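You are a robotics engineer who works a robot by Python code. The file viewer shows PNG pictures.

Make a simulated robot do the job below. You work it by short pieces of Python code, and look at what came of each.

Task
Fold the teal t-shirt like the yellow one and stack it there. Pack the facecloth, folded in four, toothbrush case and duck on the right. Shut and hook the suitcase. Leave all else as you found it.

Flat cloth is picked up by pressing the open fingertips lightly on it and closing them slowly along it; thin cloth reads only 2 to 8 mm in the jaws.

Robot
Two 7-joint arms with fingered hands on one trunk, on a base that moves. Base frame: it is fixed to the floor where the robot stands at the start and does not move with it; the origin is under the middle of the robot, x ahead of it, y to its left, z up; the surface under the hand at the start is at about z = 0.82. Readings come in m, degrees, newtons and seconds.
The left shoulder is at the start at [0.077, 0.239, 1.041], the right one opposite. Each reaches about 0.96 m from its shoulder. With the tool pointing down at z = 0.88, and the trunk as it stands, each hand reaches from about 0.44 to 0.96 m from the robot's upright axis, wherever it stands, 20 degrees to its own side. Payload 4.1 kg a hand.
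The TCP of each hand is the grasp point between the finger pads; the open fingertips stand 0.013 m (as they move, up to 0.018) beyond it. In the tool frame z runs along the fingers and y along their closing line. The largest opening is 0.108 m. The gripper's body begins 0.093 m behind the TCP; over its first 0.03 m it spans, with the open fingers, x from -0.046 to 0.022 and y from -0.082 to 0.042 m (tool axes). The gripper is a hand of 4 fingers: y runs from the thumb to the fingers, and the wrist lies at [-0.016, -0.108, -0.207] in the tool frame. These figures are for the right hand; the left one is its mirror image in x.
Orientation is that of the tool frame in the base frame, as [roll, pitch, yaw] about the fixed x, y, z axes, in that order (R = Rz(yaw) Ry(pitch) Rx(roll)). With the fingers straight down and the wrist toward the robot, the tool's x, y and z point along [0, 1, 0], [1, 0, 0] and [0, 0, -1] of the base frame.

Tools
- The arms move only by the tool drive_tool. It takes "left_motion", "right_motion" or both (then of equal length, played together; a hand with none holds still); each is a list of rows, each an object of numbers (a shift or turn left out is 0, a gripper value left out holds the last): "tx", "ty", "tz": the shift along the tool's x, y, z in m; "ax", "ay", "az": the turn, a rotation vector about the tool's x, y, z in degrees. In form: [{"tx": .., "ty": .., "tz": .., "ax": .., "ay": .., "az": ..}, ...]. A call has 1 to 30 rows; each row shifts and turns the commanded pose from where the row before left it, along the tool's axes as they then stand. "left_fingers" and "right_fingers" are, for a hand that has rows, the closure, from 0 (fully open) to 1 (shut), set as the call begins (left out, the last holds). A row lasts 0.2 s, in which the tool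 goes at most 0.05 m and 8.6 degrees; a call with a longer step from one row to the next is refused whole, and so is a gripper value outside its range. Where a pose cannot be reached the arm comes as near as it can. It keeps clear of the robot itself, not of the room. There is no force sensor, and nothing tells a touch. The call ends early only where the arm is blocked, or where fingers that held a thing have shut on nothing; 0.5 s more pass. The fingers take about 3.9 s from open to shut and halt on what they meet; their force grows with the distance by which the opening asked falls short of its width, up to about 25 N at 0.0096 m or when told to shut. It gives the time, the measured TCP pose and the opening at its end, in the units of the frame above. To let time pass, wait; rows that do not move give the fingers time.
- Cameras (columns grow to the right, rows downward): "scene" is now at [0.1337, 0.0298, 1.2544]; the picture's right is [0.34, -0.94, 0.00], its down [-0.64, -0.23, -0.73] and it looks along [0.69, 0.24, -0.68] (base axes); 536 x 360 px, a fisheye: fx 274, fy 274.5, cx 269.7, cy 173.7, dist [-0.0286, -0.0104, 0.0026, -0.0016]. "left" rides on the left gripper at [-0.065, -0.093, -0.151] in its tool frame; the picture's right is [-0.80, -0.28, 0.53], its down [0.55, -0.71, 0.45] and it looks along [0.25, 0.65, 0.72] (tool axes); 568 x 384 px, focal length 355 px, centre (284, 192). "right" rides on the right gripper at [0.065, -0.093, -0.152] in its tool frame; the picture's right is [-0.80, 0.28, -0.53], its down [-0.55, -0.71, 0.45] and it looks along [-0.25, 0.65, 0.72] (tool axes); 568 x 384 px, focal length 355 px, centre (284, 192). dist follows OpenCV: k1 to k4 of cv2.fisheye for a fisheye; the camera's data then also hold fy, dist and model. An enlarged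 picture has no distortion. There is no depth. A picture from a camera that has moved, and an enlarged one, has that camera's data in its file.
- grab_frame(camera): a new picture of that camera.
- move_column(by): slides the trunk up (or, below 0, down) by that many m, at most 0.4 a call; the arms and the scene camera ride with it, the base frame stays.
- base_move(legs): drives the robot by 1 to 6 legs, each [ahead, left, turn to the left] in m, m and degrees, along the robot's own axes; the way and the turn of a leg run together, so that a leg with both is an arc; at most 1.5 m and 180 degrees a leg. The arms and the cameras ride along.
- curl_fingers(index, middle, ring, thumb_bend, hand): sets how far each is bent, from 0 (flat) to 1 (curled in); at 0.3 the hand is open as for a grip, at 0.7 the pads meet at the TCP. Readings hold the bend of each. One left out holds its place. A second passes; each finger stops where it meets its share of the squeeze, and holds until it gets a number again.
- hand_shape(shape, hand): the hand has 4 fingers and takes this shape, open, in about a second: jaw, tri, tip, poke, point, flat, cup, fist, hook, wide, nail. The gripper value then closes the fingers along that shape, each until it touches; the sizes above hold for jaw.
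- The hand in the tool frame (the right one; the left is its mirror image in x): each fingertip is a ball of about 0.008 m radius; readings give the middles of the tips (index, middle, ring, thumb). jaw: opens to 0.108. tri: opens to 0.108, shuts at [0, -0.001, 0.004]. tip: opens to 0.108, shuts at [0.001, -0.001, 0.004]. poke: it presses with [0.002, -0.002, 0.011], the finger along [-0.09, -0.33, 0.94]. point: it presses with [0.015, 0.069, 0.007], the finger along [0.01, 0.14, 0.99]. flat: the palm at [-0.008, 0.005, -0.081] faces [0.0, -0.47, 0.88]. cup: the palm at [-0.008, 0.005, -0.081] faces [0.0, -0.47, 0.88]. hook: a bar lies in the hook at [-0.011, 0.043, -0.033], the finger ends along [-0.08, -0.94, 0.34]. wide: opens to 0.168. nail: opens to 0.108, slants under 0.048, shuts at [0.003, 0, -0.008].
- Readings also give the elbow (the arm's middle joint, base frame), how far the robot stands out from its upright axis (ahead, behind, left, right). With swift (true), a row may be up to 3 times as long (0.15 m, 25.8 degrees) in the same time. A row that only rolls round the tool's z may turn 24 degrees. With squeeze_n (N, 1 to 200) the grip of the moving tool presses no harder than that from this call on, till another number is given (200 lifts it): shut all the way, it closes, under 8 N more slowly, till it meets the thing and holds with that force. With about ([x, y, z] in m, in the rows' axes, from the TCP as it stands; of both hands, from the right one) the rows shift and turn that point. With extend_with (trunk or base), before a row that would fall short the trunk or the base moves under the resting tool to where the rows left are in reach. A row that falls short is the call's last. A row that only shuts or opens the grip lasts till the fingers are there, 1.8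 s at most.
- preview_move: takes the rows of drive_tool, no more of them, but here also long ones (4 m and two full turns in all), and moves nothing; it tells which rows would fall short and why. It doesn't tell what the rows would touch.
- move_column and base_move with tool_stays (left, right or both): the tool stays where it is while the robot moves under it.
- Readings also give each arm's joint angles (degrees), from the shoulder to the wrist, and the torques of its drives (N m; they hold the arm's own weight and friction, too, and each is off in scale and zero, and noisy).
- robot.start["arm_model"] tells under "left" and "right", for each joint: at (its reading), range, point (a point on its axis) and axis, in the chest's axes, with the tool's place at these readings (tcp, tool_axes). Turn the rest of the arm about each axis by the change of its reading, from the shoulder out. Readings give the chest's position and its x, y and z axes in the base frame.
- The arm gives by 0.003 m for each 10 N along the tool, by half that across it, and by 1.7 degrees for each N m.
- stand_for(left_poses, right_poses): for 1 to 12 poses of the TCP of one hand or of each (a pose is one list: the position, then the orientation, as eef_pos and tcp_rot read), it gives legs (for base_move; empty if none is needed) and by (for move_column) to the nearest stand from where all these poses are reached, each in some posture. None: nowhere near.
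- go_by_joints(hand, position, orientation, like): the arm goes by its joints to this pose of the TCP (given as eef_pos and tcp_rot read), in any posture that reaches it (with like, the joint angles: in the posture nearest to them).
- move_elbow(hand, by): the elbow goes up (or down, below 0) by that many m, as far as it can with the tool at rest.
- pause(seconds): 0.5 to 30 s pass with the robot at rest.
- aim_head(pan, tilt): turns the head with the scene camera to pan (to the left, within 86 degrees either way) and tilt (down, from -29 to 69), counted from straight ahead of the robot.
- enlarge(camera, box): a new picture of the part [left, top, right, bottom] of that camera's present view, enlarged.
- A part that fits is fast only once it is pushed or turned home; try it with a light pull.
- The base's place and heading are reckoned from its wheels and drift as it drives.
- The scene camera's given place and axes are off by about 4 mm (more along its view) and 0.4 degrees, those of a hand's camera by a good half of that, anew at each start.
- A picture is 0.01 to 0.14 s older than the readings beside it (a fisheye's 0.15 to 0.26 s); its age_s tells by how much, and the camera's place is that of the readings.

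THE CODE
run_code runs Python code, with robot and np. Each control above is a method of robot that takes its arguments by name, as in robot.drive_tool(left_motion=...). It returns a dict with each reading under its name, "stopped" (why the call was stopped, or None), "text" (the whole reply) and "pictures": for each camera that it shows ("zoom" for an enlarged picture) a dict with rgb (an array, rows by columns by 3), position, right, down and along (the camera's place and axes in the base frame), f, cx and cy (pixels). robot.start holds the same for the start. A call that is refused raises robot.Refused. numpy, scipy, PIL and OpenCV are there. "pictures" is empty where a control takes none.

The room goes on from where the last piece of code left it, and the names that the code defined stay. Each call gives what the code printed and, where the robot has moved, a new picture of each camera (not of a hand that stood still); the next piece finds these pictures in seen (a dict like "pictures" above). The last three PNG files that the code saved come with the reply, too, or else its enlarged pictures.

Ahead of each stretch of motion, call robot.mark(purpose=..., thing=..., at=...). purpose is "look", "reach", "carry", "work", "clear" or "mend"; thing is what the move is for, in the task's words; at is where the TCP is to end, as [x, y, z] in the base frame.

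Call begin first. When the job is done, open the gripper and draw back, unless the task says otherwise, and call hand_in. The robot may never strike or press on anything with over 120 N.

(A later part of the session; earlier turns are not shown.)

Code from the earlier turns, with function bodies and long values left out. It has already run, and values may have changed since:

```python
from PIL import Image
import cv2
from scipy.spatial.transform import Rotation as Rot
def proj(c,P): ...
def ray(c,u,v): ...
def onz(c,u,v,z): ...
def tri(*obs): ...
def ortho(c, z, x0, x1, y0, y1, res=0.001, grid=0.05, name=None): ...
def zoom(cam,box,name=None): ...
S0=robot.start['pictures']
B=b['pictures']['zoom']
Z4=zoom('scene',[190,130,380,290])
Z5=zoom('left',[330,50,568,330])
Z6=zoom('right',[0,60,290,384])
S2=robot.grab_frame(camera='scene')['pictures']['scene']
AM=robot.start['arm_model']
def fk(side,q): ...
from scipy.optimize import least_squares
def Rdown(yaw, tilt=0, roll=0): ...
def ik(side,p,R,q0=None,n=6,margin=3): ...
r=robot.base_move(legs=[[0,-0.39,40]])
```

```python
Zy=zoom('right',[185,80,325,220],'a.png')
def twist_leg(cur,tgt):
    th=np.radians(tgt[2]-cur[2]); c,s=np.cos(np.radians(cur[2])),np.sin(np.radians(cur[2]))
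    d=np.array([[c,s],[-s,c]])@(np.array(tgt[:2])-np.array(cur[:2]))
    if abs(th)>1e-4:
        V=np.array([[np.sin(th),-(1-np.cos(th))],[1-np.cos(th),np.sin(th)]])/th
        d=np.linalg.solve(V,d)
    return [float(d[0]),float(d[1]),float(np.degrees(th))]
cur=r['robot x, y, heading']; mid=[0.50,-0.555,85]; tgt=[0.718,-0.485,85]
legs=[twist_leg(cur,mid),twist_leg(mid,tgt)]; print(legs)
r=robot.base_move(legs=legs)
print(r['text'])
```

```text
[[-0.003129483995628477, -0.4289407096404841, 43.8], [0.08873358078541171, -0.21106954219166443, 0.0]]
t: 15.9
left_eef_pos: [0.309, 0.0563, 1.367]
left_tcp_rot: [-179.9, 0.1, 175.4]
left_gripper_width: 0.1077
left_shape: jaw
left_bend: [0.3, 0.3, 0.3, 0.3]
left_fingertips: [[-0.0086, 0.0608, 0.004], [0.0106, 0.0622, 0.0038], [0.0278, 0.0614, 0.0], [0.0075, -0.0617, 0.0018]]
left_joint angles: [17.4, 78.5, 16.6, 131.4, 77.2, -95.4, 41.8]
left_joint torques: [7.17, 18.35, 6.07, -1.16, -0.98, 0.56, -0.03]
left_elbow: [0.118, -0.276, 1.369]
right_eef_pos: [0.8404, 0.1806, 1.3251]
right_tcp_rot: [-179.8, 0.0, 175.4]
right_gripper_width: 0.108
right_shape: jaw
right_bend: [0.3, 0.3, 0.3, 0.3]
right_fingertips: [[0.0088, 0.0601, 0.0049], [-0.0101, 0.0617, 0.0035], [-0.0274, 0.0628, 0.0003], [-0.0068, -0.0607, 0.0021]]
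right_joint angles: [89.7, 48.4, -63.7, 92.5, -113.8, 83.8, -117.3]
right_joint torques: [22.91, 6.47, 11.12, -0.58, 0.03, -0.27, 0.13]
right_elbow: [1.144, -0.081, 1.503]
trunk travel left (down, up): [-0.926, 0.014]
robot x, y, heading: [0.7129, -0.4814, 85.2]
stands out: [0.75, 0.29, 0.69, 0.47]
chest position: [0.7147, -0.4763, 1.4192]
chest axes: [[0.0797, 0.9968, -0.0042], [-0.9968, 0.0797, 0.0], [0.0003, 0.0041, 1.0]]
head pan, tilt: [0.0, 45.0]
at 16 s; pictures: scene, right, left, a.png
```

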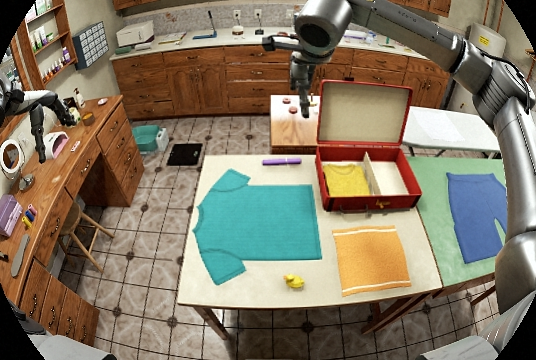

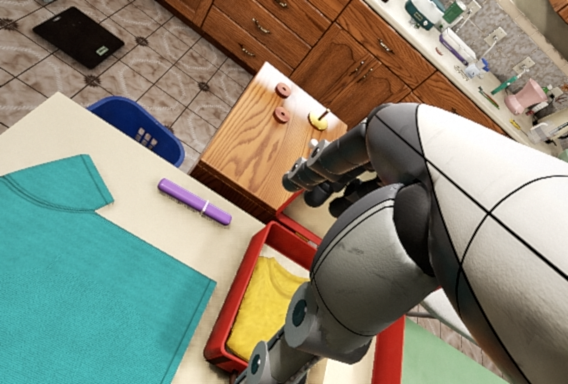

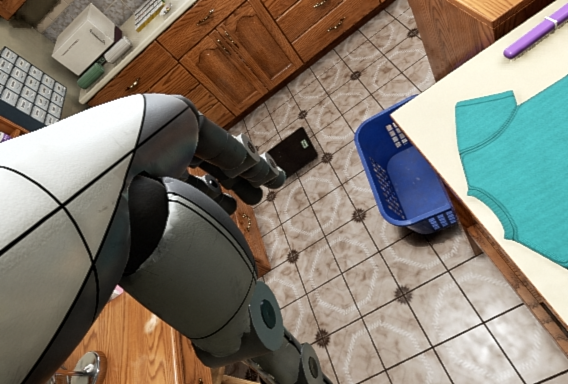

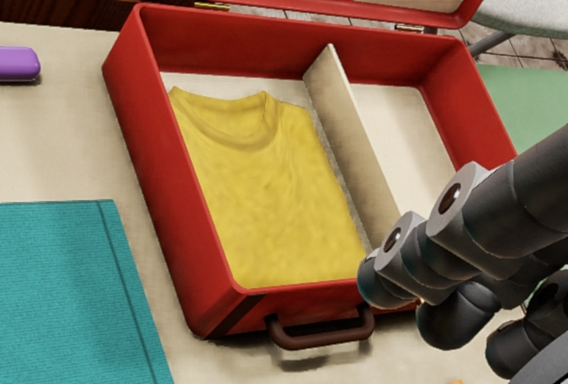

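```python
TH=np.radians(-5.0); C0=np.array([0.470,-0.088,0])
E1=np.array([np.cos(TH),np.sin(TH),0]); E2=np.array([-np.sin(TH),np.cos(TH),0]); EZ=np.array([0,0,1.])
MT=np.stack([E1,E2,EZ],1)
def W(X,Y=None,Z=None):
    v=np.array(X,float) if Y is None else np.array([X,Y,Z],float)
    return C0+v@MT.T
def Tf(p): return (np.asarray(p,float)-C0)@MT
def orthoT(c,z,X0,X1,Y0,Y1,res=0.001,grid=0.05,name=None,marks=()):
    xs=np.arange(X0,X1,res); ys=np.arange(Y1,Y0,-res)
    X,Y=np.meshgrid(xs,ys); P=W(np.stack([X,Y,np.full_like(X,z)],-1))
    uv=proj(c,P).astype(np.float32)
    im=cv2.remap(np.ascontiguousarray(c['rgb']),uv[...,0],uv[...,1],cv2.INTER_CUBIC)
    if grid:
        ov=im.copy(); gx=np.arange(np.ceil(X0/grid-1e-6)*grid,X1,grid); gy=np.arange(np.ceil(Y0/grid-1e-6)*grid,Y1,grid)
        for x in gx: k=int(round((x-X0)/res)); cv2.line(ov,(k,0),(k,im.shape[0]),(0,0,0),1)
        for y in gy: k=int(round((Y1-y)/res)); cv2.line(ov,(0,k),(im.shape[1],k),(0,0,0),1)
        im=cv2.addWeighted(im,0.8,ov,0.2,0)
        for x in gx: k=int(round((x-X0)/res)); cv2.putText(im,'%.2f'%x,(k-13,11),0,0.36,(255,0,255),1)
        for y in gy: k=int(round((Y1-y)/res)); cv2.putText(im,'%.2f'%y,(0,k+4),0,0.36,(255,0,255),1)
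    for m in marks: cv2.circle(im,(int(round((m[0]-X0)/res)),int(round((Y1-m[1])/res))),4,(255,0,0),1)
    if name: Image.fromarray(im).save(name)
    return im
def zoomT(cam,X0,X1,Y0,Y1,z=0.82,name=None,c=None):
    c=c or robot.grab_frame(camera=cam)['pictures'][cam]
    uv=proj(c,W(np.array([[x,y,z] for x in np.linspace(X0,X1,4) for y in np.linspace(Y0,Y1,4)])))
    H,Wd=c['rgb'].shape[:2]
    box=[int(max(0,uv[:,0].min())),int(max(0,uv[:,1].min())),int(min(Wd,uv[:,0].max()+1)),int(min(H,uv[:,1].max()+1))]
    return zoom(cam,box,name)
def look(cam,X0,X1,Y0,Y1,z=0.82,res=None,grid=0.05,name='o1.png',raw=None,marks=()):
    p=zoomT(cam,X0,X1,Y0,Y1,z,raw)
    res=res or max(X1-X0,Y1-Y0)/800
    orthoT(p,z,X0,X1,Y0,Y1,res,grid,name,marks); return p
print(Tf([0.7129,-0.4814,0]))
P1=look('scene',-0.05,0.6,-0.03,0.72,res=0.001,name='o1.png')
P2=look('scene',0.45,1.0,-0.03,0.72,res=0.001,name='o2.png')
P3=look('right',-0.05,0.6,-0.03,0.72,res=0.001,name='o3.png')
```

```text
[ 0.27626276 -0.37073286  0.        ]
at 16 s; pictures: o1.png, o2.png, o3.png
```

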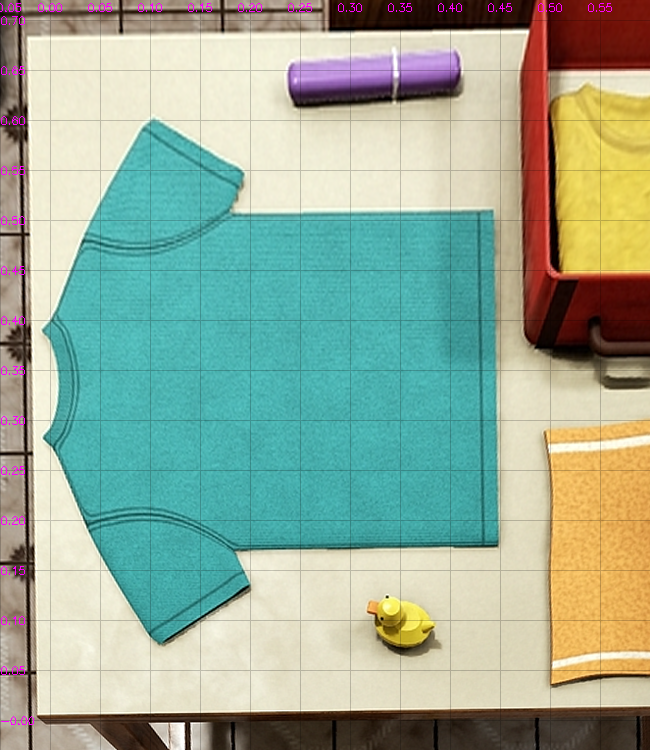

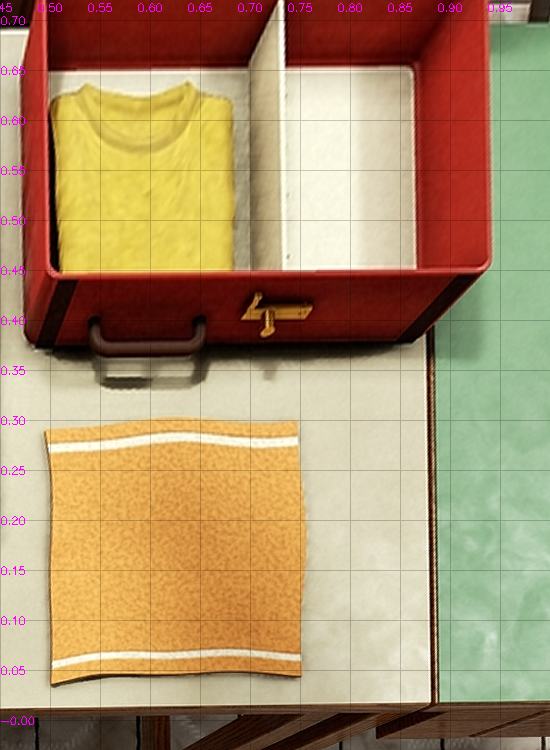

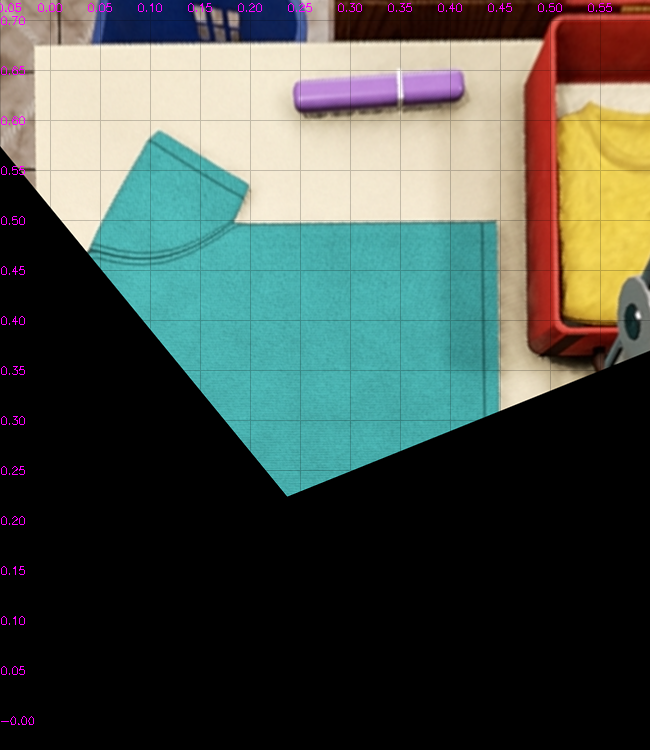

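```python
from scipy import ndimage as ndi
def tealmask(rgb):
    h=cv2.cvtColor(np.ascontiguousarray(rgb),cv2.COLOR_RGB2HSV)
    m=(h[...,0]>80)&(h[...,0]<100)&(h[...,1]>70)&(h[...,2]>40)
    m=ndi.binary_opening(m,iterations=1)
    lab,n=ndi.label(m); 
    if n==0: return m
    k=np.argmax(ndi.sum(m,lab,range(1,n+1)))+1
    return ndi.binary_fill_holes(lab==k)
def contour(c,step=4):
    m=tealmask(c['rgb']); cs,_=cv2.findContours(m.astype(np.uint8),cv2.RETR_EXTERNAL,cv2.CHAIN_APPROX_NONE)
    p=max(cs,key=len)[:,0,:].astype(float); H,Wd=m.shape
    g=ndi.gaussian_filter(m.astype(float),1.5); gy,gx=np.gradient(g)
    i=p.astype(int); n=-np.stack([gx[i[:,1],i[:,0]],gy[i[:,1],i[:,0]]],1); n/=np.linalg.norm(n,axis=1,keepdims=True)+1e-9
    ok=(p[:,0]>3)&(p[:,1]>3)&(p[:,0]<Wd-4)&(p[:,1]<H-4)
    return (p+0.3*n)[ok][::step]
P4=zoomT('left',-0.05,0.4,0.15,0.65)
views=[('scene',0,B),('left',0,S0['left']),('right',0,S0['right']),('scene',0,Z4),('left',0,Z5),('right',0,Z6),('scene',1,P1),('right',1,P3),('left',1,P4)]
data=[]
for cam,st,c in views:
    p=contour(c); d=np.stack([(p[:,0]-c['cx'])/c['f'],(p[:,1]-c['cy'])/c['f'],np.ones(len(p))],1)
    data.append((cam,st,c['position'],np.stack([c['right'],c['down'],c['along']],1),d))
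poly0=np.array([[0.443,0.510],[0.183,0.506],[0.194,0.547],[0.102,0.601],[0.034,0.481],[0.003,0.403],[-0.007,0.391],[0.006,0.365],[0.009,0.337],[0.006,0.308],[-0.006,0.283],[0.005,0.272],[0.037,0.193],[0.110,0.077],[0.200,0.134],[0.187,0.170],[0.448,0.175]])
def segd(P,poly):
    a=poly; b=np.roll(poly,-1,0); ab=b-a
    t=np.clip(((P[:,None]-a)*ab).sum(-1)/(ab**2).sum(-1),0,1)
    return np.linalg.norm(P[:,None]-(a+t[...,None]*ab),axis=-1).min(1)
ci={'scene':0,'left':1,'right':2}
def res(x):
    ce=x[:18].reshape(3,6); zt=x[18]; dr=x[19:22]; poly=poly0+x[22:].reshape(-1,2); out=[]
    for cam,st,pos,Rc,d in data:
        e=ce[ci[cam]]; R=Rc@Rot.from_rotvec(e[3:]).as_matrix(); p=pos+Rc@e[:3]; D=d@R.T
        P=Tf(p+D*((zt-p[2])/D[:,2])[:,None])[:,:2]
        if st==0:
            Q=P-[0.25,0.33]; P=P+dr[:2]+dr[2]*np.stack([-Q[:,1],Q[:,0]],1)
        out.append(segd(P,poly)/0.002*np.sqrt(30/len(P)))
    sg=np.array([[.003,.003,.005,.005,.005,.005],[.0017,.0017,.003,.003,.003,.003],[.0017,.0017,.003,.003,.003,.003]])
    return np.concatenate(out+[(ce/sg).ravel(),[(zt-0.823)/0.01],dr/[.02,.02,.03],x[22:]/0.02])
x0=np.zeros(22+poly0.size); x0[18]=0.823
s=least_squares(res,x0,loss='soft_l1',x_scale=0.003,max_nfev=60)
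print(s.x[:18].reshape(3,6).round(4), s.x[18:22].round(4), s.cost)
cov=np.linalg.inv(s.jac.T@s.jac); print('sd z',np.sqrt(cov[18,18]))
print((poly0+s.x[22:].reshape(-1,2)).round(3))
CE={k:s.x[:18].reshape(3,6)[i] for k,i in ci.items()}
```

```text
[[ 0.0061  0.0007 -0.0003 -0.0034  0.0014  0.0026]
 [ 0.0014 -0.0004  0.0001 -0.0027  0.0027 -0.0014]
 [-0.002  -0.0012 -0.007  -0.0001  0.0093 -0.0024]] [ 0.8255 -0.0103  0.003   0.0126] 31.032923165453262
sd z 0.0020927727532702623
[[0.449 0.497]
 [0.185 0.495]
 [0.203 0.535]
 [0.109 0.592]
 [0.051 0.493]
 [0.012 0.395]
 [0.001 0.383]
 [0.011 0.37 ]
 [0.018 0.338]
 [0.016 0.302]
 [0.003 0.272]
 [0.011 0.267]
 [0.051 0.171]
 [0.113 0.068]
 [0.207 0.127]
 [0.189 0.164]
 [0.452 0.168]]
at 16 s; pictures: 037_zoom.png
```

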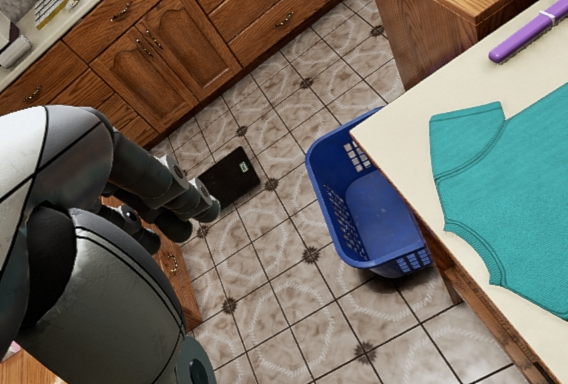

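```python
sc=robot.grab_frame(camera='scene')['pictures']['scene']
print(Tf(sc['position']))
p=zoom('scene',[170,270,400,360],'a.png')
print([Tf(onz(sc,u,v,0)).round(3).tolist() for u,v in [(268,356),(226,338),(366,334)]])
```

```text
[ 0.27671385 -0.23246741  1.6311    ]
[[0.266, -0.058, 0.0], [0.022, 0.045, 0.0], [0.851, 0.04, 0.0]]
at 16 s; pictures: a.png
```

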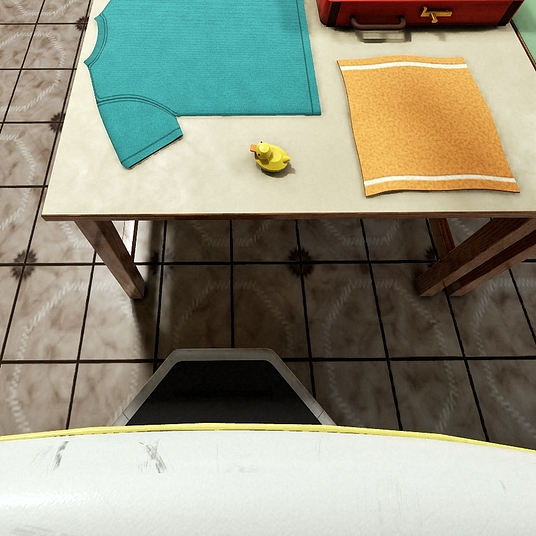

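```python
robot.mark(purpose='reach',thing='teal t-shirt',at=[0.845,0.225,1.08])
r=robot.base_move(legs=[[0.048,0,0]])
print(r['stopped'],r['t'],Tf(r['robot x, y, heading'][:2]+[0]))
r=robot.move_column(by=-0.25)
print(r['text'])
from scipy.spatial.transform import Slerp
from scipy.interpolate import CubicSpline, PchipInterpolator
def RT(yaw=0,tilt=0,roll=0):
    # table-frame orientation; yaw 0 = tool y along +Y (away from me), + turns left
    return Rdown(85+yaw,tilt,roll)
def meas(r,h): return Tf(r[h+'_eef_pos']), Rot.from_euler('xyz',r[h+'_tcp_rot'],degrees=True).as_matrix()
CMD={}
def sync(r,hs=('left','right')):
    for h in hs: CMD[h]=meas(r,h)
sync(r); LAST=r
def path(h,wps,n,start=None,ease=True,ts=None):
    p0,R0=start or CMD[h]
    P=[np.array(p0,float)]; Rs=[R0]
    for w in wps:
        P.append(np.array(w[0],float)); Rs.append(w[1] if w[1] is not None else Rs[-1])
    P=np.array(P); RR=Rot.from_matrix(np.array(Rs))
    if ts is None:
        d=np.maximum(np.linalg.norm(np.diff(P,axis=0),axis=1),0.3*(RR[:-1].inv()*RR[1:]).magnitude())+1e-6
        ts=np.r_[0,np.cumsum(d)]/d.sum()
    else: ts=np.r_[0,ts]
    u=np.arange(1,n+1)/n
    if ease: u=0.5*u+0.5*(1-np.cos(np.pi*u))/2
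    u=np.clip(u,0,ts[-1])
    pp=PchipInterpolator(ts,P)(u); rr=Slerp(ts,RR)(u).as_matrix()
    return list(zip(pp,rr))
def torows(h,poses):
    p,R=CMD[h]; rows=[]
    for q,Q in poses:
        t=R.T@(MT@(q-p)); a=Rot.from_matrix(R.T@Q).as_rotvec(degrees=True)
        rows.append(dict(zip(('tx','ty','tz','ax','ay','az'),map(float,np.r_[t,a])))); p,R=q,Q
    return rows
def status(r,hs=('left','right')):
    print('t',r['t'],'stopped',r['stopped'],'chest',round(r['chest position'][2],3))
    for h in hs:
        p,R=meas(r,h)
        print(' ',h,'T',p.round(4),'err',((p-CMD[h][0])*1000).round(1),'rot',Rot.from_matrix(CMD[h][1].T@R).as_rotvec(degrees=True).round(1),'w',r[h+'_gripper_width'],'elbow',Tf(r[h+'_elbow']).round(2),'q',r[h+'_joint angles'])
def go(L=None,R=None,lf=None,rf=None,quiet=False,**kw):
    global LAST
    a={}
    if L is not None: a['left_motion']=torows('left',L)
    if R is not None: a['right_motion']=torows('right',R)
    if lf is not None: a['left_fingers']=lf
    if rf is not None: a['right_fingers']=rf
    r=robot.drive_tool(**a,**kw); LAST=r
    if L is not None: CMD['left']=L[-1]
    if R is not None: CMD['right']=R[-1]
    if not quiet or r['stopped']: status(r,[h for h,x in (('left',L),('right',R)) if x is not None])
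    extra=[l for l in r['text'].split('\n') if ':' not in l or not l.startswith(('t:','left_','right_','trunk','robot x','stands','chest','head'))]
    if extra: print('  !!',extra)
    return r
def prev(L=None,R=None):
    a={}
    if L is not None: a['left_motion']=torows('left',L)
    if R is not None: a['right_motion']=torows('right',R)
    r=robot.preview_move(**a); print(r['text']); return r
def fix(c,cam):
    e=CE[cam]; Rc=np.stack([c['right'],c['down'],c['along']],1); R=Rc@Rot.from_rotvec(e[3:]).as_matrix()
    d=dict(c); d['position']=c['position']+Rc@e[:3]; d['right'],d['down'],d['along']=R.T; return d
def look(cam,X0,X1,Y0,Y1,z=0.825,res=None,grid=0.05,name='o1.png',raw=None,marks=(),cal=True):
    p=zoomT(cam,X0,X1,Y0,Y1,z,raw)
    if cal: p=fix(p,cam)
    res=res or max(X1-X0,Y1-Y0)/800
    orthoT(p,z,X0,X1,Y0,Y1,res,grid,name,marks); return p
print(CMD)
P1=look('scene',-0.05,0.6,-0.03,0.72,res=0.001,name='o1.png')
```

```text
None 17.6 [ 0.27776134 -0.3213142   0.        ]
t: 21.0
left_eef_pos: [0.311, 0.1036, 1.1174]
left_tcp_rot: [-180.0, 0.2, 175.5]
left_gripper_width: 0.1077
left_shape: jaw
left_bend: [0.3, 0.3, 0.3, 0.3]
left_fingertips: [[-0.0086, 0.0608, 0.004], [0.0106, 0.0622, 0.0038], [0.0278, 0.0614, 0.0], [0.0075, -0.0617, 0.0018]]
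left_joint angles: [17.8, 78.7, 16.2, 131.2, 77.2, -95.3, 41.8]
left_joint torques: [7.15, 18.21, 5.97, -0.65, -1.04, 0.73, -0.03]
left_elbow: [0.122, -0.228, 1.121]
right_eef_pos: [0.8425, 0.228, 1.0762]
right_tcp_rot: [-179.8, 0.1, 175.5]
right_gripper_width: 0.108
right_shape: jaw
right_bend: [0.3, 0.3, 0.3, 0.3]
right_fingertips: [[0.0088, 0.0601, 0.0049], [-0.0101, 0.0617, 0.0035], [-0.0274, 0.0628, 0.0003], [-0.0068, -0.0607, 0.0021]]
right_joint angles: [89.6, 48.3, -63.5, 92.2, -113.9, 83.8, -117.6]
right_joint torques: [22.06, 5.98, 11.68, -0.53, -0.01, -0.4, 0.13]
right_elbow: [1.147, -0.034, 1.253]
trunk travel left (down, up): [-0.676, 0.264]
robot x, y, heading: [0.7187, -0.4327, 85.6]
stands out: [0.75, 0.29, 0.69, 0.47]
chest position: [0.7168, -0.4304, 1.1694]
chest axes: [[0.0793, 0.9968, -0.0038], [-0.9969, 0.0793, -0.0013], [-0.001, 0.0038, 1.0]]
head pan, tilt: [0.0, 45.0]
{'left': (array([-0.175094  ,  0.17701314,  1.1174    ]), array([[-9.96911260e-01,  7.84590957e-02,  3.47989090e-03],
       [ 7.84586177e-02,  9.96917334e-01, -2.73873354e-04],
       [-3.49065142e-03, -1.22433530e-16, -9.99993908e-01]])), 'right': (array([0.34354131, 0.34726304, 1.0762    ]), array([[-0.99691582,  0.07846469,  0.00146606],
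       [ 0.07845898,  0.99691078, -0.00361683],
       [-0.00174533, -0.00349065, -0.99999238]]))}
at 21 s; pictures: scene, right, left, o1.png
```

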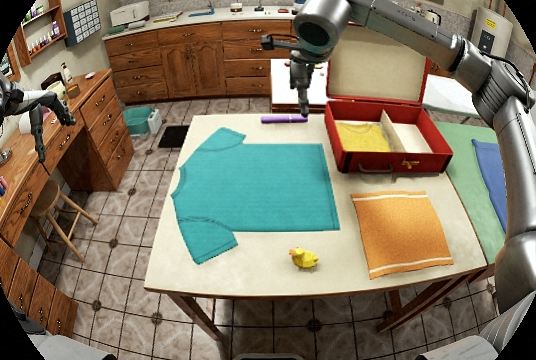

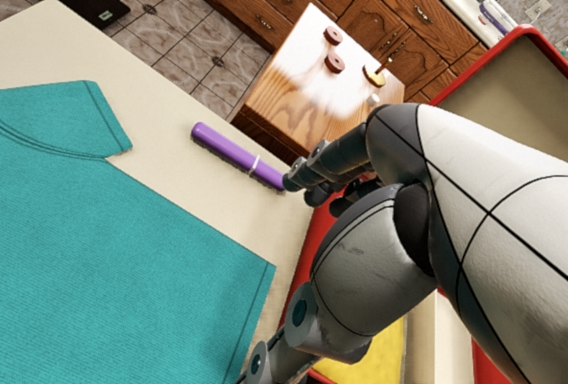

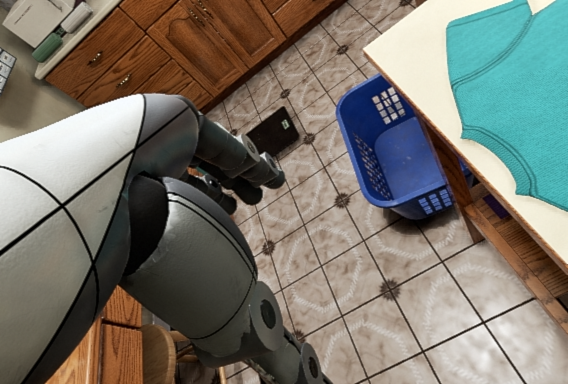

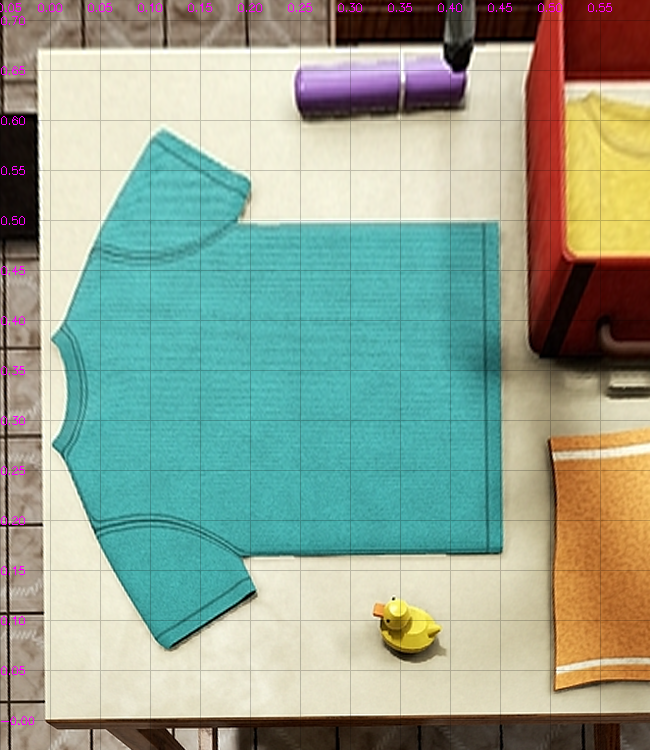

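```python
prev(L=path('left',[((0.125,0.545,0.90),RT(0)),((0.125,0.545,0.838),RT(0))],12))
for yaw in (90,70):
    prev(R=path('right',[((0.395,0.484,0.92),RT(yaw)),((0.395,0.484,0.838),RT(yaw))],12))
    for zc in (1.17,1.08):
        p=np.array([0.484+0.321,-(0.395-0.278),0.838-zc]); print(yaw,zc,ik('right',p,Rdown(yaw),n=4))
Pc=fix(zoomT('scene',0.45,0.95,0.33,0.75,z=0.87),'scene')
orthoT(Pc,0.91,0.44,0.94,0.30,0.72,res=0.0006,grid=0.02,name='o1.png')
orthoT(fix(P2,'scene'),0.91,0.44,0.94,0.30,0.72,res=0.0006,grid=0.02,name='o2.png')
```

```text
every row is in reach
left fingertips at the last pose, as now bent (base frame): [[0.657, 0.502, 0.834], [0.638, 0.505, 0.834], [0.62, 0.507, 0.838], [0.63, 0.382, 0.836]]
right hand would fall short: row 5, 6, 7, 8, 9, 10, 11, 12 (row 5: joint 7 at its end (1 is at the shoulder); short by 0.022 m and 8.0 degrees; the last pose is in reach with the trunk moved by -0.15 m; with extend_with the robot looks for a place from which the rows are in reach)
right fingertips at the last pose, as now bent (base frame): [[0.845, 0.355, 0.834], [0.846, 0.374, 0.834], [0.847, 0.392, 0.838], [0.968, 0.36, 0.836]]
90 1.17 (np.float64(0.012673450480156353), array([ 75.99953888,  16.09611709, -39.95146458,  20.89632646,
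        90.54363178, -77.39177246, -79.81666439]))
90 1.08 (np.float64(0.00484153421692249), array([ 82.37600361,  17.99483225, -37.54986441,  20.86771046,
        90.21524261, -84.91260199, -75.76890199]))
right hand would fall short: row 5, 6, 7, 8, 9, 10, 11, 12 (row 5: joint 7 at its end (1 is at the shoulder); short by 0.008 m and 3.0 degrees; another posture of the arm reaches the last pose; with extend_with the robot looks for a place from which the rows are in reach)
right fingertips at the last pose, as now bent (base frame): [[0.848, 0.376, 0.834], [0.855, 0.394, 0.834], [0.863, 0.41, 0.838], [0.965, 0.339, 0.836]]
70 1.17 (np.float64(0.0005198891718539343), array([  91.25974426,   15.82715224, -143.99998745,   22.29339136,
       -160.99999876,  -56.63318025,  -79.0883564 ]))
70 1.08 (np.float64(1.0259164918430725e-05), array([  96.18814922,   30.51175499, -141.28893321,   42.38874038,
         16.96748338,   51.52710418,   91.6764317 ]))
at 21 s; pictures: scene, o1.png, o2.png
```

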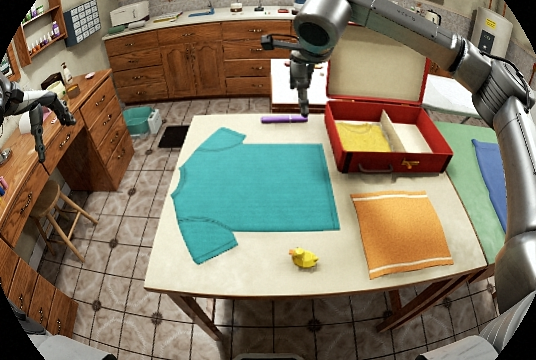

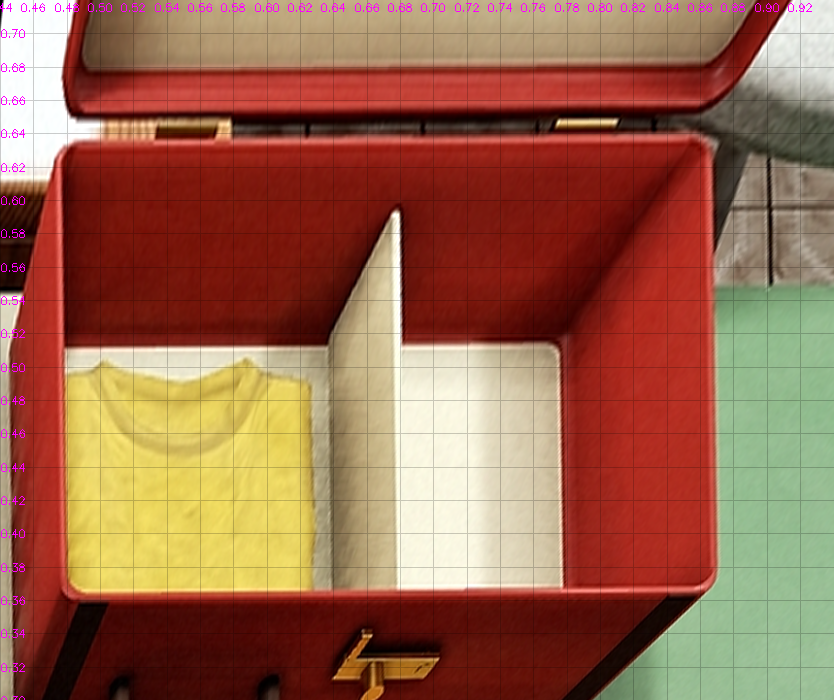

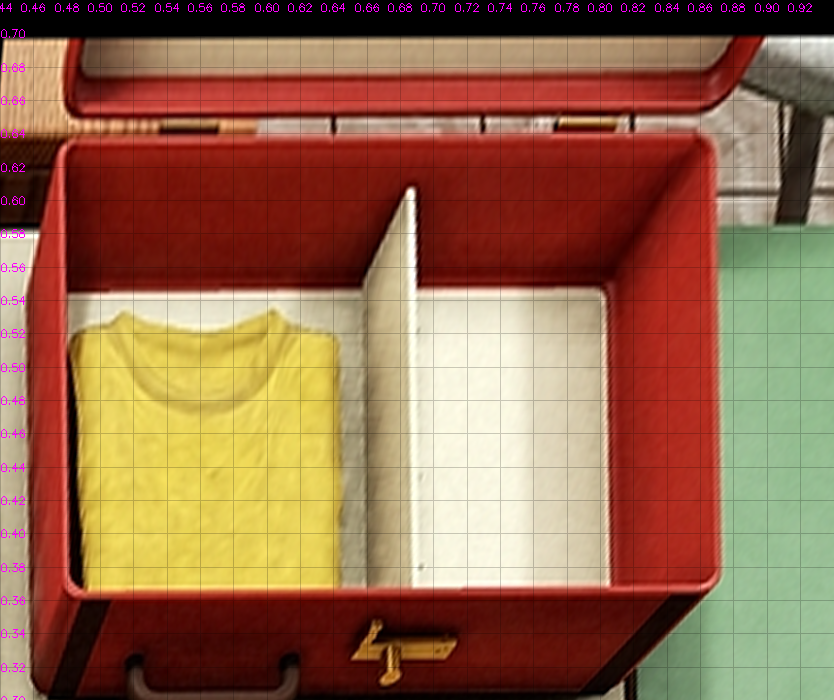

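```python
def chest(r=None):
    r=r or LAST; return np.array(r['chest position']), np.array(r['chest axes']).T
def ikT(h,p,R,q0=None,n=1,dz=0,dxy=(0,0),margin=3):
    cp,cR=chest(); cp=cp+MT@np.array([dxy[0],dxy[1],dz])
    return ik(h,cR.T@(W(p)-cp),cR.T@R,q0,n,margin)
def armT(h,q,dz=0,dxy=(0,0)):
    cp,cR=chest(); cp=cp+MT@np.array([dxy[0],dxy[1],dz])
    p,R,pts=fk(h,q); return Tf(pts@cR.T+cp)
qn=[45,50,-30,100,70,-85,20]
for name,h,p,R in [('Lnear','left',(0.135,0.095,0.838),RT(-75)),('Lnear end','left',(0.135,0.385,0.86),RT(-90,0,30)),
  ('Rnear','right',(0.405,0.176,0.838),RT(90)),('Rnear end','right',(0.405,0.31,0.86),RT(90,0,-30)),
  ('Lfar','left',(0.13,0.565,0.838),RT(-70,0,-25)),('Lfar0','left',(0.13,0.55,0.838),RT(0)),('Rfar','right',(0.405,0.488,0.838),RT(85,0,15))]:
    e,q=ikT(h,p,R,qn); print(name,round(e,4),q.round(0),'elbow',armT(h,q)[3].round(2),'wrist',armT(h,q)[5].round(2))
```

```text
Lnear 0.0 [  11.   21.  -15.  141.   56. -106.  -20.] elbow [-0.09 -0.15  0.82] wrist [0.03 0.08 1.04]
Lnear end 0.0 [ 47.  46. -48. 102.  68. -52. -46.] elbow [-0.19  0.03  1.02] wrist [0.03 0.3  1.05]
Rnear 0.0 [ 33.  47. -36. 125.  79. -76. -26.] elbow [ 0.76 -0.03  0.96] wrist [0.51 0.19 1.04]
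Rnear end 0.0 [ 38.  48. -43. 118.  57. -56. -36.] elbow [ 0.76 -0.01  0.98] wrist [0.51 0.22 1.05]
Lfar 0.0961 [ 75.  19. -37.  21.  91. -69. -54.] elbow [0.02 0.14 1.11] wrist [0.   0.48 1.04]
Lfar0 0.0 [ 65.  21. -53.  50.  38. -58.  42.] elbow [-0.    0.12  1.05] wrist [0.11 0.44 1.04]
Rfar 0.042 [ 76.  18. -38.  21.  91. -81. -69.] elbow [0.51 0.15 1.11] wrist [0.52 0.48 1.05]
at 21 s; pictures: none, as the robot has not moved
```

```python
for name,h,p,R in [('Lnear end','left',(0.135,0.385,0.86),RT(-90,0,-30)),('Rnear end','right',(0.405,0.31,0.86),RT(90,0,30)),
  ('Lfar','left',(0.13,0.565,0.838),RT(-60,0,25)),('Rfar','right',(0.405,0.488,0.838),RT(85,0,-15))]:
    e,q=ikT(h,p,R,qn); print(name,round(e,4),q.round(0),'elbow',armT(h,q)[3].round(2),'wrist',armT(h,q)[5].round(2))
e,qR=ikT('right',(0.405,0.176,0.98),RT(90),[40,55,-40,120,75,-75,-25]); print(e,qR.round(0))
q0=np.array(LAST['right_joint angles']); cp,cR=chest()
for u in np.linspace(0,1,9):
    q=q0+(qR-q0)*u; p,R,pts=fk('right',q); print(round(u,2),Tf(cR@p+cp).round(2),Tf(cR@pts[5]+cp).round(2),(MT.T@cR@R[:,2]).round(2))
```

```text
Lnear end 0.0166 [  75.   17.  -32.   21.   91. -102.  -64.] elbow [0.03 0.14 1.11] wrist [0.03 0.48 1.04]
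Rnear end 0.0 [ 60.  32. -41.  64. 106. -97. -41.] elbow [0.63 0.11 1.04] wrist [0.51 0.43 1.03]
Lfar 0.0 [ 67.  26. -59.  52.  66. -42. -33.] elbow [-0.03  0.12  1.07] wrist [0.07 0.45 1.03]
Rfar 0.0 [ 63.  30. -46.  60.  85. -62. -62.] elbow [0.62 0.11 1.05] wrist [0.51 0.44 1.04]
1.1268223901567827e-06 [ 48.  55. -32. 129.  95. -79. -15.]
0.0 [0.34 0.34 1.08] [0.36 0.24 1.29] [ 0.  0. -1.]
0.12 [0.23 0.24 1.12] [0.37 0.21 1.29] [-0.57 -0.33 -0.75]
0.25 [0.18 0.18 1.23] [0.4  0.2  1.31] [-0.86 -0.49 -0.11]
0.38 [0.2  0.2  1.36] [0.43 0.2  1.31] [-0.8  -0.25  0.55]
0.5 [0.26 0.29 1.41] [0.46 0.2  1.31] [-0.52  0.31  0.79]
0.62 [0.32 0.38 1.34] [0.48 0.21 1.29] [-0.28  0.84  0.47]
0.75 [0.36 0.4  1.21] [0.5  0.22 1.26] [-0.16  0.97 -0.2 ]
0.88 [0.38 0.32 1.07] [0.51 0.21 1.22] [-0.12  0.61 -0.79]
1.0 [0.41 0.18 0.98] [0.51 0.19 1.19] [-0.  0. -1.]
at 21 s; pictures: none, as the robot has not moved
```

```python
def gj(h,p,R,like=None):
    global LAST
    kw={} if like is None else {'like':[float(x) for x in like]}
    r=robot.go_by_joints(hand=h,position=W(p).tolist(),orientation=Rot.from_matrix(R).as_euler('xyz',degrees=True).tolist(),**kw)
    LAST=r; CMD[h]=(np.array(p,float),R); status(r,[h]); return r
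def mark(purpose,thing,p): robot.mark(purpose=purpose,thing=thing,at=W(p).round(3).tolist())
mark('reach','teal t-shirt hem corner',(0.405,0.176,0.98))
try:
    r=gj('right',(0.405,0.176,0.98),RT(90),like=qR); print(r['text'])
except robot.Refused as e: print('refused',e)
```

```text
t 26.3 stopped None chest 1.169
  right T [0.4048 0.1759 0.9797] err [-0.2 -0.1 -0.3] rot [-0.1 -0.1 -0.1] w 0.108 elbow [0.78 0.01 1.07] q [48.1, 56.1, -31.9, 130.0, 95.3, -78.0, -14.8]
t: 26.3
left_eef_pos: [0.3112, 0.103, 1.1167]
left_tcp_rot: [-179.9, 0.2, 175.5]
left_gripper_width: 0.1077
left_shape: jaw
left_bend: [0.3, 0.3, 0.3, 0.3]
left_fingertips: [[-0.0086, 0.0608, 0.004], [0.0106, 0.0622, 0.0038], [0.0278, 0.0614, 0.0], [0.0075, -0.0617, 0.0018]]
left_joint angles: [17.6, 78.7, 16.2, 131.1, 77.2, -95.1, 41.7]
left_joint torques: [7.34, 18.77, 5.96, -0.86, -1.0, 0.62, -0.02]
left_elbow: [0.121, -0.229, 1.121]
right_eef_pos: [0.8886, 0.0519, 0.9797]
right_tcp_rot: [179.9, 0.1, -94.9]
right_gripper_width: 0.108
right_shape: jaw
right_bend: [0.3, 0.3, 0.3, 0.3]
right_fingertips: [[0.0088, 0.0601, 0.0049], [-0.0101, 0.0617, 0.0035], [-0.0274, 0.0628, 0.0003], [-0.0068, -0.0607, 0.0021]]
right_joint angles: [48.1, 56.1, -31.9, 130.0, 95.3, -78.0, -14.8]
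right_joint torques: [17.12, 9.59, 10.47, 2.01, -0.64, 0.93, -0.06]
right_elbow: [1.252, -0.143, 1.066]
trunk travel left (down, up): [-0.676, 0.264]
robot x, y, heading: [0.7187, -0.4327, 85.6]
stands out: [0.59, 0.29, 0.69, 0.59]
chest position: [0.7174, -0.4312, 1.1692]
chest axes: [[0.0793, 0.9968, -0.0032], [-0.9969, 0.0793, -0.0008], [-0.0005, 0.0032, 1.0]]
head pan, tilt: [0.0, 45.0]
at 26 s; pictures: scene, right
```

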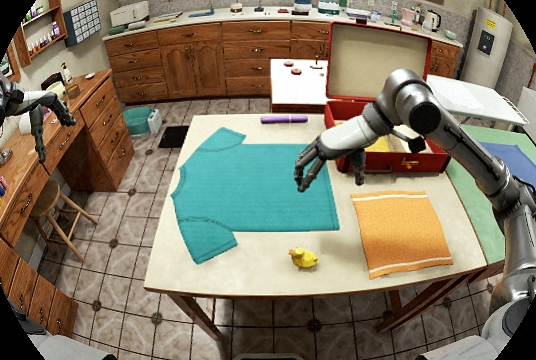

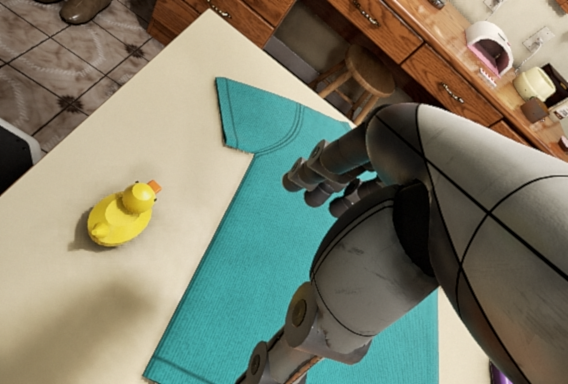

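```python
mark('reach','teal t-shirt near sleeve and hem corner',(0.405,0.176,0.875))
for h in ('left','right'):
    r=robot.hand_shape(shape='tip',hand=h); print(r[h+'_fingertips'],r[h+'_bend'],r[h+'_gripper_width'])
L=path('left',[((0.135,0.097,0.875),RT(-70))],14); R=path('right',[((0.405,0.176,0.875),RT(90))],14)
p=prev(L,R)
if 'every row' in p['text']:
    r=go(L,R,lf=0.5,rf=0.55)
    for h in ('left','right'): print(r[h+'_fingertips'],r[h+'_bend'],r[h+'_gripper_width'])
```

```text
[[-0.0008, 0.0615, 0.0035], [0.0098, -0.0035, -0.0449], [0.0271, -0.0073, -0.0569], [0.0075, -0.0617, 0.0018]] [0.3, 0.9, 0.94, 0.31] 0.1023
[[0.0006, 0.0597, 0.0046], [-0.0099, -0.0032, -0.0464], [-0.0268, -0.0068, -0.0575], [-0.0068, -0.0607, 0.0021]] [0.31, 0.9, 0.94, 0.31] 0.1037
left hand would fall short: row 12, 13, 14 (row 12: joint 1, 2 at its end (1 is at the shoulder); short by 0.005 m and 1.0 degrees; another posture of the arm reaches the last pose; with extend_with the robot looks for a place from which the rows are in reach)
left fingertips at the last pose, as now bent (base frame): [[0.673, 0.011, 0.872], [0.607, 0.004, 0.926], [0.599, 0.019, 0.934], [0.553, -0.014, 0.873]]
right fingertips at the last pose, as now bent (base frame): [[0.829, 0.056, 0.871], [0.894, 0.062, 0.922], [0.899, 0.078, 0.934], [0.95, 0.054, 0.873]]
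at 28 s; pictures: scene, right, left
```

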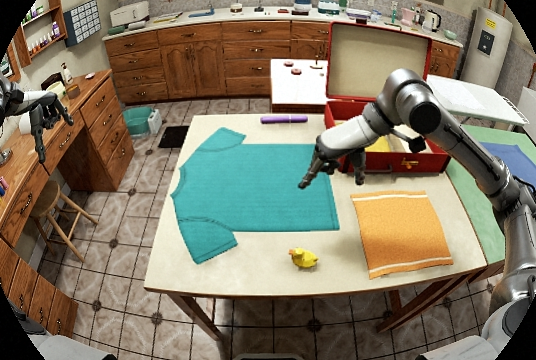

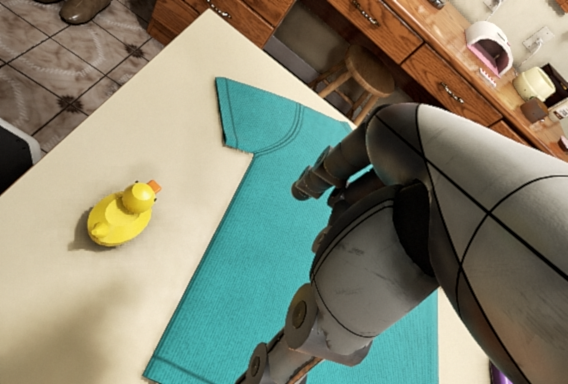

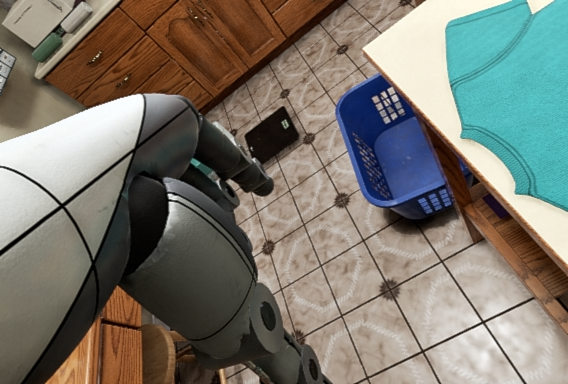

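```python
for yaw,roll in ((-70,-8),(-80,-5),(-90,0),(-75,-15)):
    R0=RT(yaw,0,roll)
    L=path('left',[((0.135,0.097,0.875),R0)],12)+[(np.array((0.135,0.097,0.838)),R0),(np.array((0.135,0.17,0.92)),R0),(np.array((0.135,0.24,0.96)),RT(-80,0,-12)),(np.array((0.135,0.385,0.86)),RT(-90,0,-20))]
    print(yaw,roll); prev(L)
```

```text
-70 -8
left hand would fall short: row 11, 12, 13, 14, 15, 16 (row 11: joint 1 at its end (1 is at the shoulder); short by 0.024 m and 4.0 degrees; another posture of the arm reaches the last pose; with extend_with the robot looks for a place from which the rows are in reach)
left fingertips at the last pose, as now bent (base frame): [[0.7, 0.276, 0.857], [0.637, 0.309, 0.904], [0.635, 0.328, 0.906], [0.579, 0.293, 0.856]]
-80 -5
every row is in reach
left fingertips at the last pose, as now bent (base frame): [[0.699, 0.276, 0.857], [0.637, 0.309, 0.904], [0.635, 0.328, 0.906], [0.579, 0.293, 0.856]]
-90 0
every row is in reach
left fingertips at the last pose, as now bent (base frame): [[0.699, 0.276, 0.857], [0.637, 0.309, 0.904], [0.635, 0.328, 0.906], [0.579, 0.293, 0.856]]
-75 -15
every row is in reach
left fingertips at the last pose, as now bent (base frame): [[0.699, 0.276, 0.857], [0.637, 0.309, 0.904], [0.635, 0.328, 0.906], [0.579, 0.294, 0.856]]
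at 31 s; pictures: scene
```

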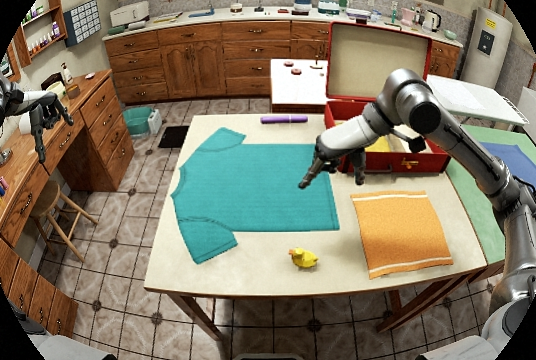

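```python
RL=RT(-80,0,-5); RR=RT(90)
L=path('left',[((0.10,0.115,0.95),RT(-65,0,-4)),((0.136,0.106,0.868),RL)],14); R=path('right',[((0.405,0.177,0.868),RR)],14)
p=prev(L,R)
if 'every row' in p['text']:
    r=go(L,R,lf=0.55,rf=0.55)
    for h in ('left','right'): print(r[h+'_fingertips'],r[h+'_bend'],r[h+'_gripper_width'])
```

```text
left hand would fall short: row 13, 14 (row 13: joint 1, 2 at its end (1 is at the shoulder); short by 0.024 m and 4.0 degrees; another posture of the arm reaches the last pose; with extend_with the robot looks for a place from which the rows are in reach)
left fingertips at the last pose, as now bent (base frame): [[0.676, 0.009, 0.865], [0.61, 0.018, 0.918], [0.605, 0.035, 0.924], [0.554, 0.006, 0.865]]
right fingertips at the last pose, as now bent (base frame): [[0.829, 0.057, 0.864], [0.894, 0.063, 0.919], [0.899, 0.079, 0.927], [0.95, 0.055, 0.866]]
at 33 s; pictures: scene
```

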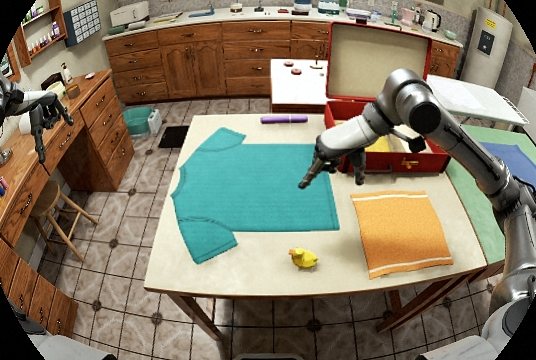

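```python
def family(h,p,R,dz=0,dxy=(0,0),q3s=range(-100,61,20)):
    cp,cR=chest(); cp=cp+MT@np.array([dxy[0],dxy[1],dz]); pp=cR.T@(W(p)-cp); RR_=cR.T@R
    rg=np.array(AM[h]['range']); out=[]
    for q3 in q3s:
        def f(x):
            q=np.r_[x[:2],q3,x[2:]]; a,b,_=fk(h,q); return np.r_[a-pp,0.2*Rot.from_matrix(b@RR_.T).as_rotvec()]
        s=least_squares(f,[30,40,110,70,-80,0],bounds=(np.delete(rg[:,0],2),np.delete(rg[:,1],2)),max_nfev=60)
        q=np.r_[s.x[:2],q3,s.x[2:]]
        if np.linalg.norm(s.fun)<2e-3: print('  ',q.round(0),'elbow',armT(h,q,dz,dxy)[3].round(2))
for dz in (0,0.05):
    print(dz); family('left',(0.136,0.106,0.838),RL,dz)
```

```text
0
   [  74.   71. -100.  137.   69.  -27.    5.] elbow [-0.26  0.    1.2 ]
   [ 58.  70. -80. 137.  73. -39.  -0.] elbow [-0.27 -0.02  1.14]
   [ 43.  66. -60. 137.  75. -52.  -4.] elbow [-0.28 -0.05  1.07]
   [ 28.  55. -40. 136.  74. -69.  -9.] elbow [-0.25 -0.08  0.98]
   [ 17.  34. -20. 135.  69. -95. -16.] elbow [-0.16 -0.11  0.87]
0.05
   [  67.   67. -100.  133.   62.  -26.    6.] elbow [-0.26  0.01  1.21]
   [ 52.  67. -80. 133.  68. -38.  -2.] elbow [-0.27 -0.02  1.15]
   [ 36.  62. -60. 133.  70. -52.  -8.] elbow [-0.27 -0.06  1.08]
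   [ 22.  50. -40. 132.  69. -70. -15.] elbow [-0.23 -0.1   0.99]
   [ 12.  28. -20. 131.  63. -96. -25.] elbow [-0.13 -0.15  0.89]
at 33 s; pictures: none, as the robot has not moved
```

```python
e,qL=ikT('left',(0.136,0.106,0.95),RL,[45,70,-55,137,85,-55,0]); print(e,qL.round(0))
q0=np.array(LAST['left_joint angles']); cp,cR=chest()
print([Tf(cR@fk('left',q0+(qL-q0)*u)[0]+cp).round(2).tolist() for u in np.linspace(0,1,6)])
mark('reach','teal t-shirt near sleeve',(0.136,0.106,0.95))
r=gj('left',(0.136,0.106,0.95),RL,like=qL)
mark('reach','teal t-shirt near sleeve and hem corner',(0.405,0.177,0.865))
L=path('left',[((0.136,0.106,0.865),RL)],9); R=path('right',[((0.405,0.177,0.865),RR)],9)
p=prev(L,R)
if 'every row' in p['text']:
    r=go(L,R,lf=0.55,rf=0.55)
    for h in ('left','right'): print(r[h+'_fingertips'],r[h+'_bend'],r[h+'_gripper_width'])
```

```text
3.8784221493017205e-06 [ 33.  50. -22. 141.  87. -86.  -1.]
[[-0.17, 0.17, 1.12], [-0.12, 0.18, 1.07], [-0.06, 0.17, 1.03], [0.0, 0.16, 0.99], [0.07, 0.14, 0.97], [0.14, 0.11, 0.95]]
t 34.5 stopped None chest 1.169
  left T [0.136  0.1067 0.949 ] err [ 0.   0.7 -1. ] rot [ 0.3 -0.  -0. ] w 0.1015 elbow [-0.23 -0.04  0.99] q [34.1, 51.4, -22.9, 141.7, 87.2, -85.0, 0.0]
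every row is in reach
left fingertips at the last pose, as now bent (base frame): [[0.676, 0.011, 0.862], [0.609, 0.02, 0.915], [0.604, 0.037, 0.921], [0.553, 0.007, 0.862]]
right fingertips at the last pose, as now bent (base frame): [[0.829, 0.057, 0.861], [0.894, 0.063, 0.916], [0.899, 0.079, 0.924], [0.95, 0.055, 0.863]]
t 37.3 stopped None chest 1.169
  left T [0.1361 0.1065 0.8644] err [ 0.1  0.5 -0.6] rot [ 0.  -0.1 -0. ] w 0.0464 elbow [-0.23 -0.08  0.95] q [25.3, 49.1, -29.7, 138.4, 76.0, -80.0, -8.4]
  right T [0.4062 0.1774 0.8648] err [ 1.2  0.4 -0.2] rot [-0.1 -0.1 -0.1] w 0.0483 elbow [ 0.78 -0.02  1.  ] q [38.0, 52.6, -39.5, 126.8, 82.9, -71.9, -22.6]
  !! ["left joints allow a turn about the tool's z of: [200.0, -20.0]", "right joints allow a turn about the tool's z of: [100.0, -190.0]"]
[[-0.0005, 0.0322, 0.0046], [0.0103, -0.004, -0.0511], [0.0262, -0.0068, -0.0601], [0.0022, -0.0314, 0.003]] [0.52, 0.93, 0.95, 0.53] 0.0464
[[0.0002, 0.0319, 0.0042], [-0.0094, -0.0043, -0.0505], [-0.0268, -0.0081, -0.0596], [-0.0032, -0.0334, 0.0029]] [0.51, 0.93, 0.95, 0.52] 0.0483
at 37 s; pictures: scene, right, left
```

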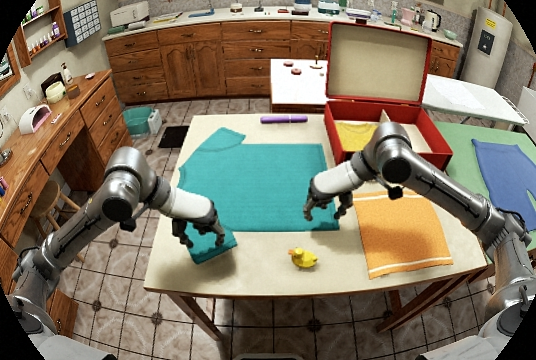

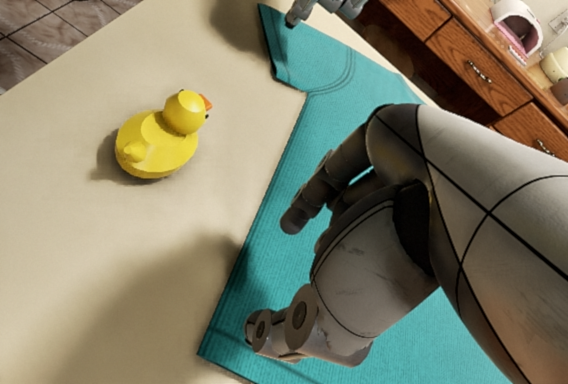

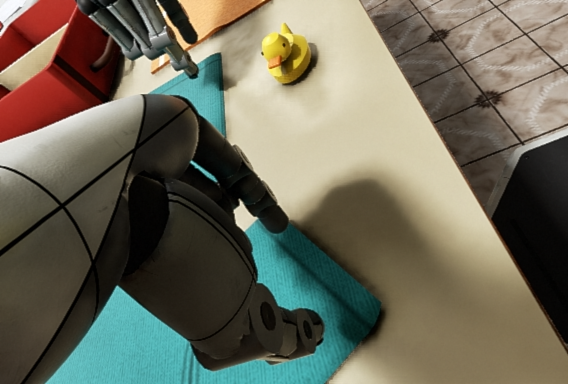

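```python
def tipsT(r,h):
    p,R=meas(r,h); return np.array([p+MT.T@R@np.array(t) for t in r[h+'_fingertips']])
tl=tipsT(LAST,'left')[[0,3]]; tr=tipsT(LAST,'right')[[0,3]]; print(tl.round(4),tr.round(4))
PR=look('right',0.30,0.48,0.08,0.26,z=0.824,res=0.0003,grid=0.02,name='o1.png',marks=tr,cal=False)
PL=look('left',0.06,0.24,0.03,0.21,z=0.824,res=0.0003,grid=0.02,name='o2.png',marks=tl,cal=False)
PS=look('scene',0.05,0.50,0.03,0.28,z=0.824,res=0.0005,grid=0.02,name='o3.png',marks=np.r_[tl,tr])
```

```text
[[0.168  0.1112 0.8599]
 [0.1049 0.1029 0.8612]] [[0.3743 0.1771 0.8607]
 [0.4396 0.1806 0.8618]]
at 37 s; pictures: o1.png, o2.png, o3.png
```

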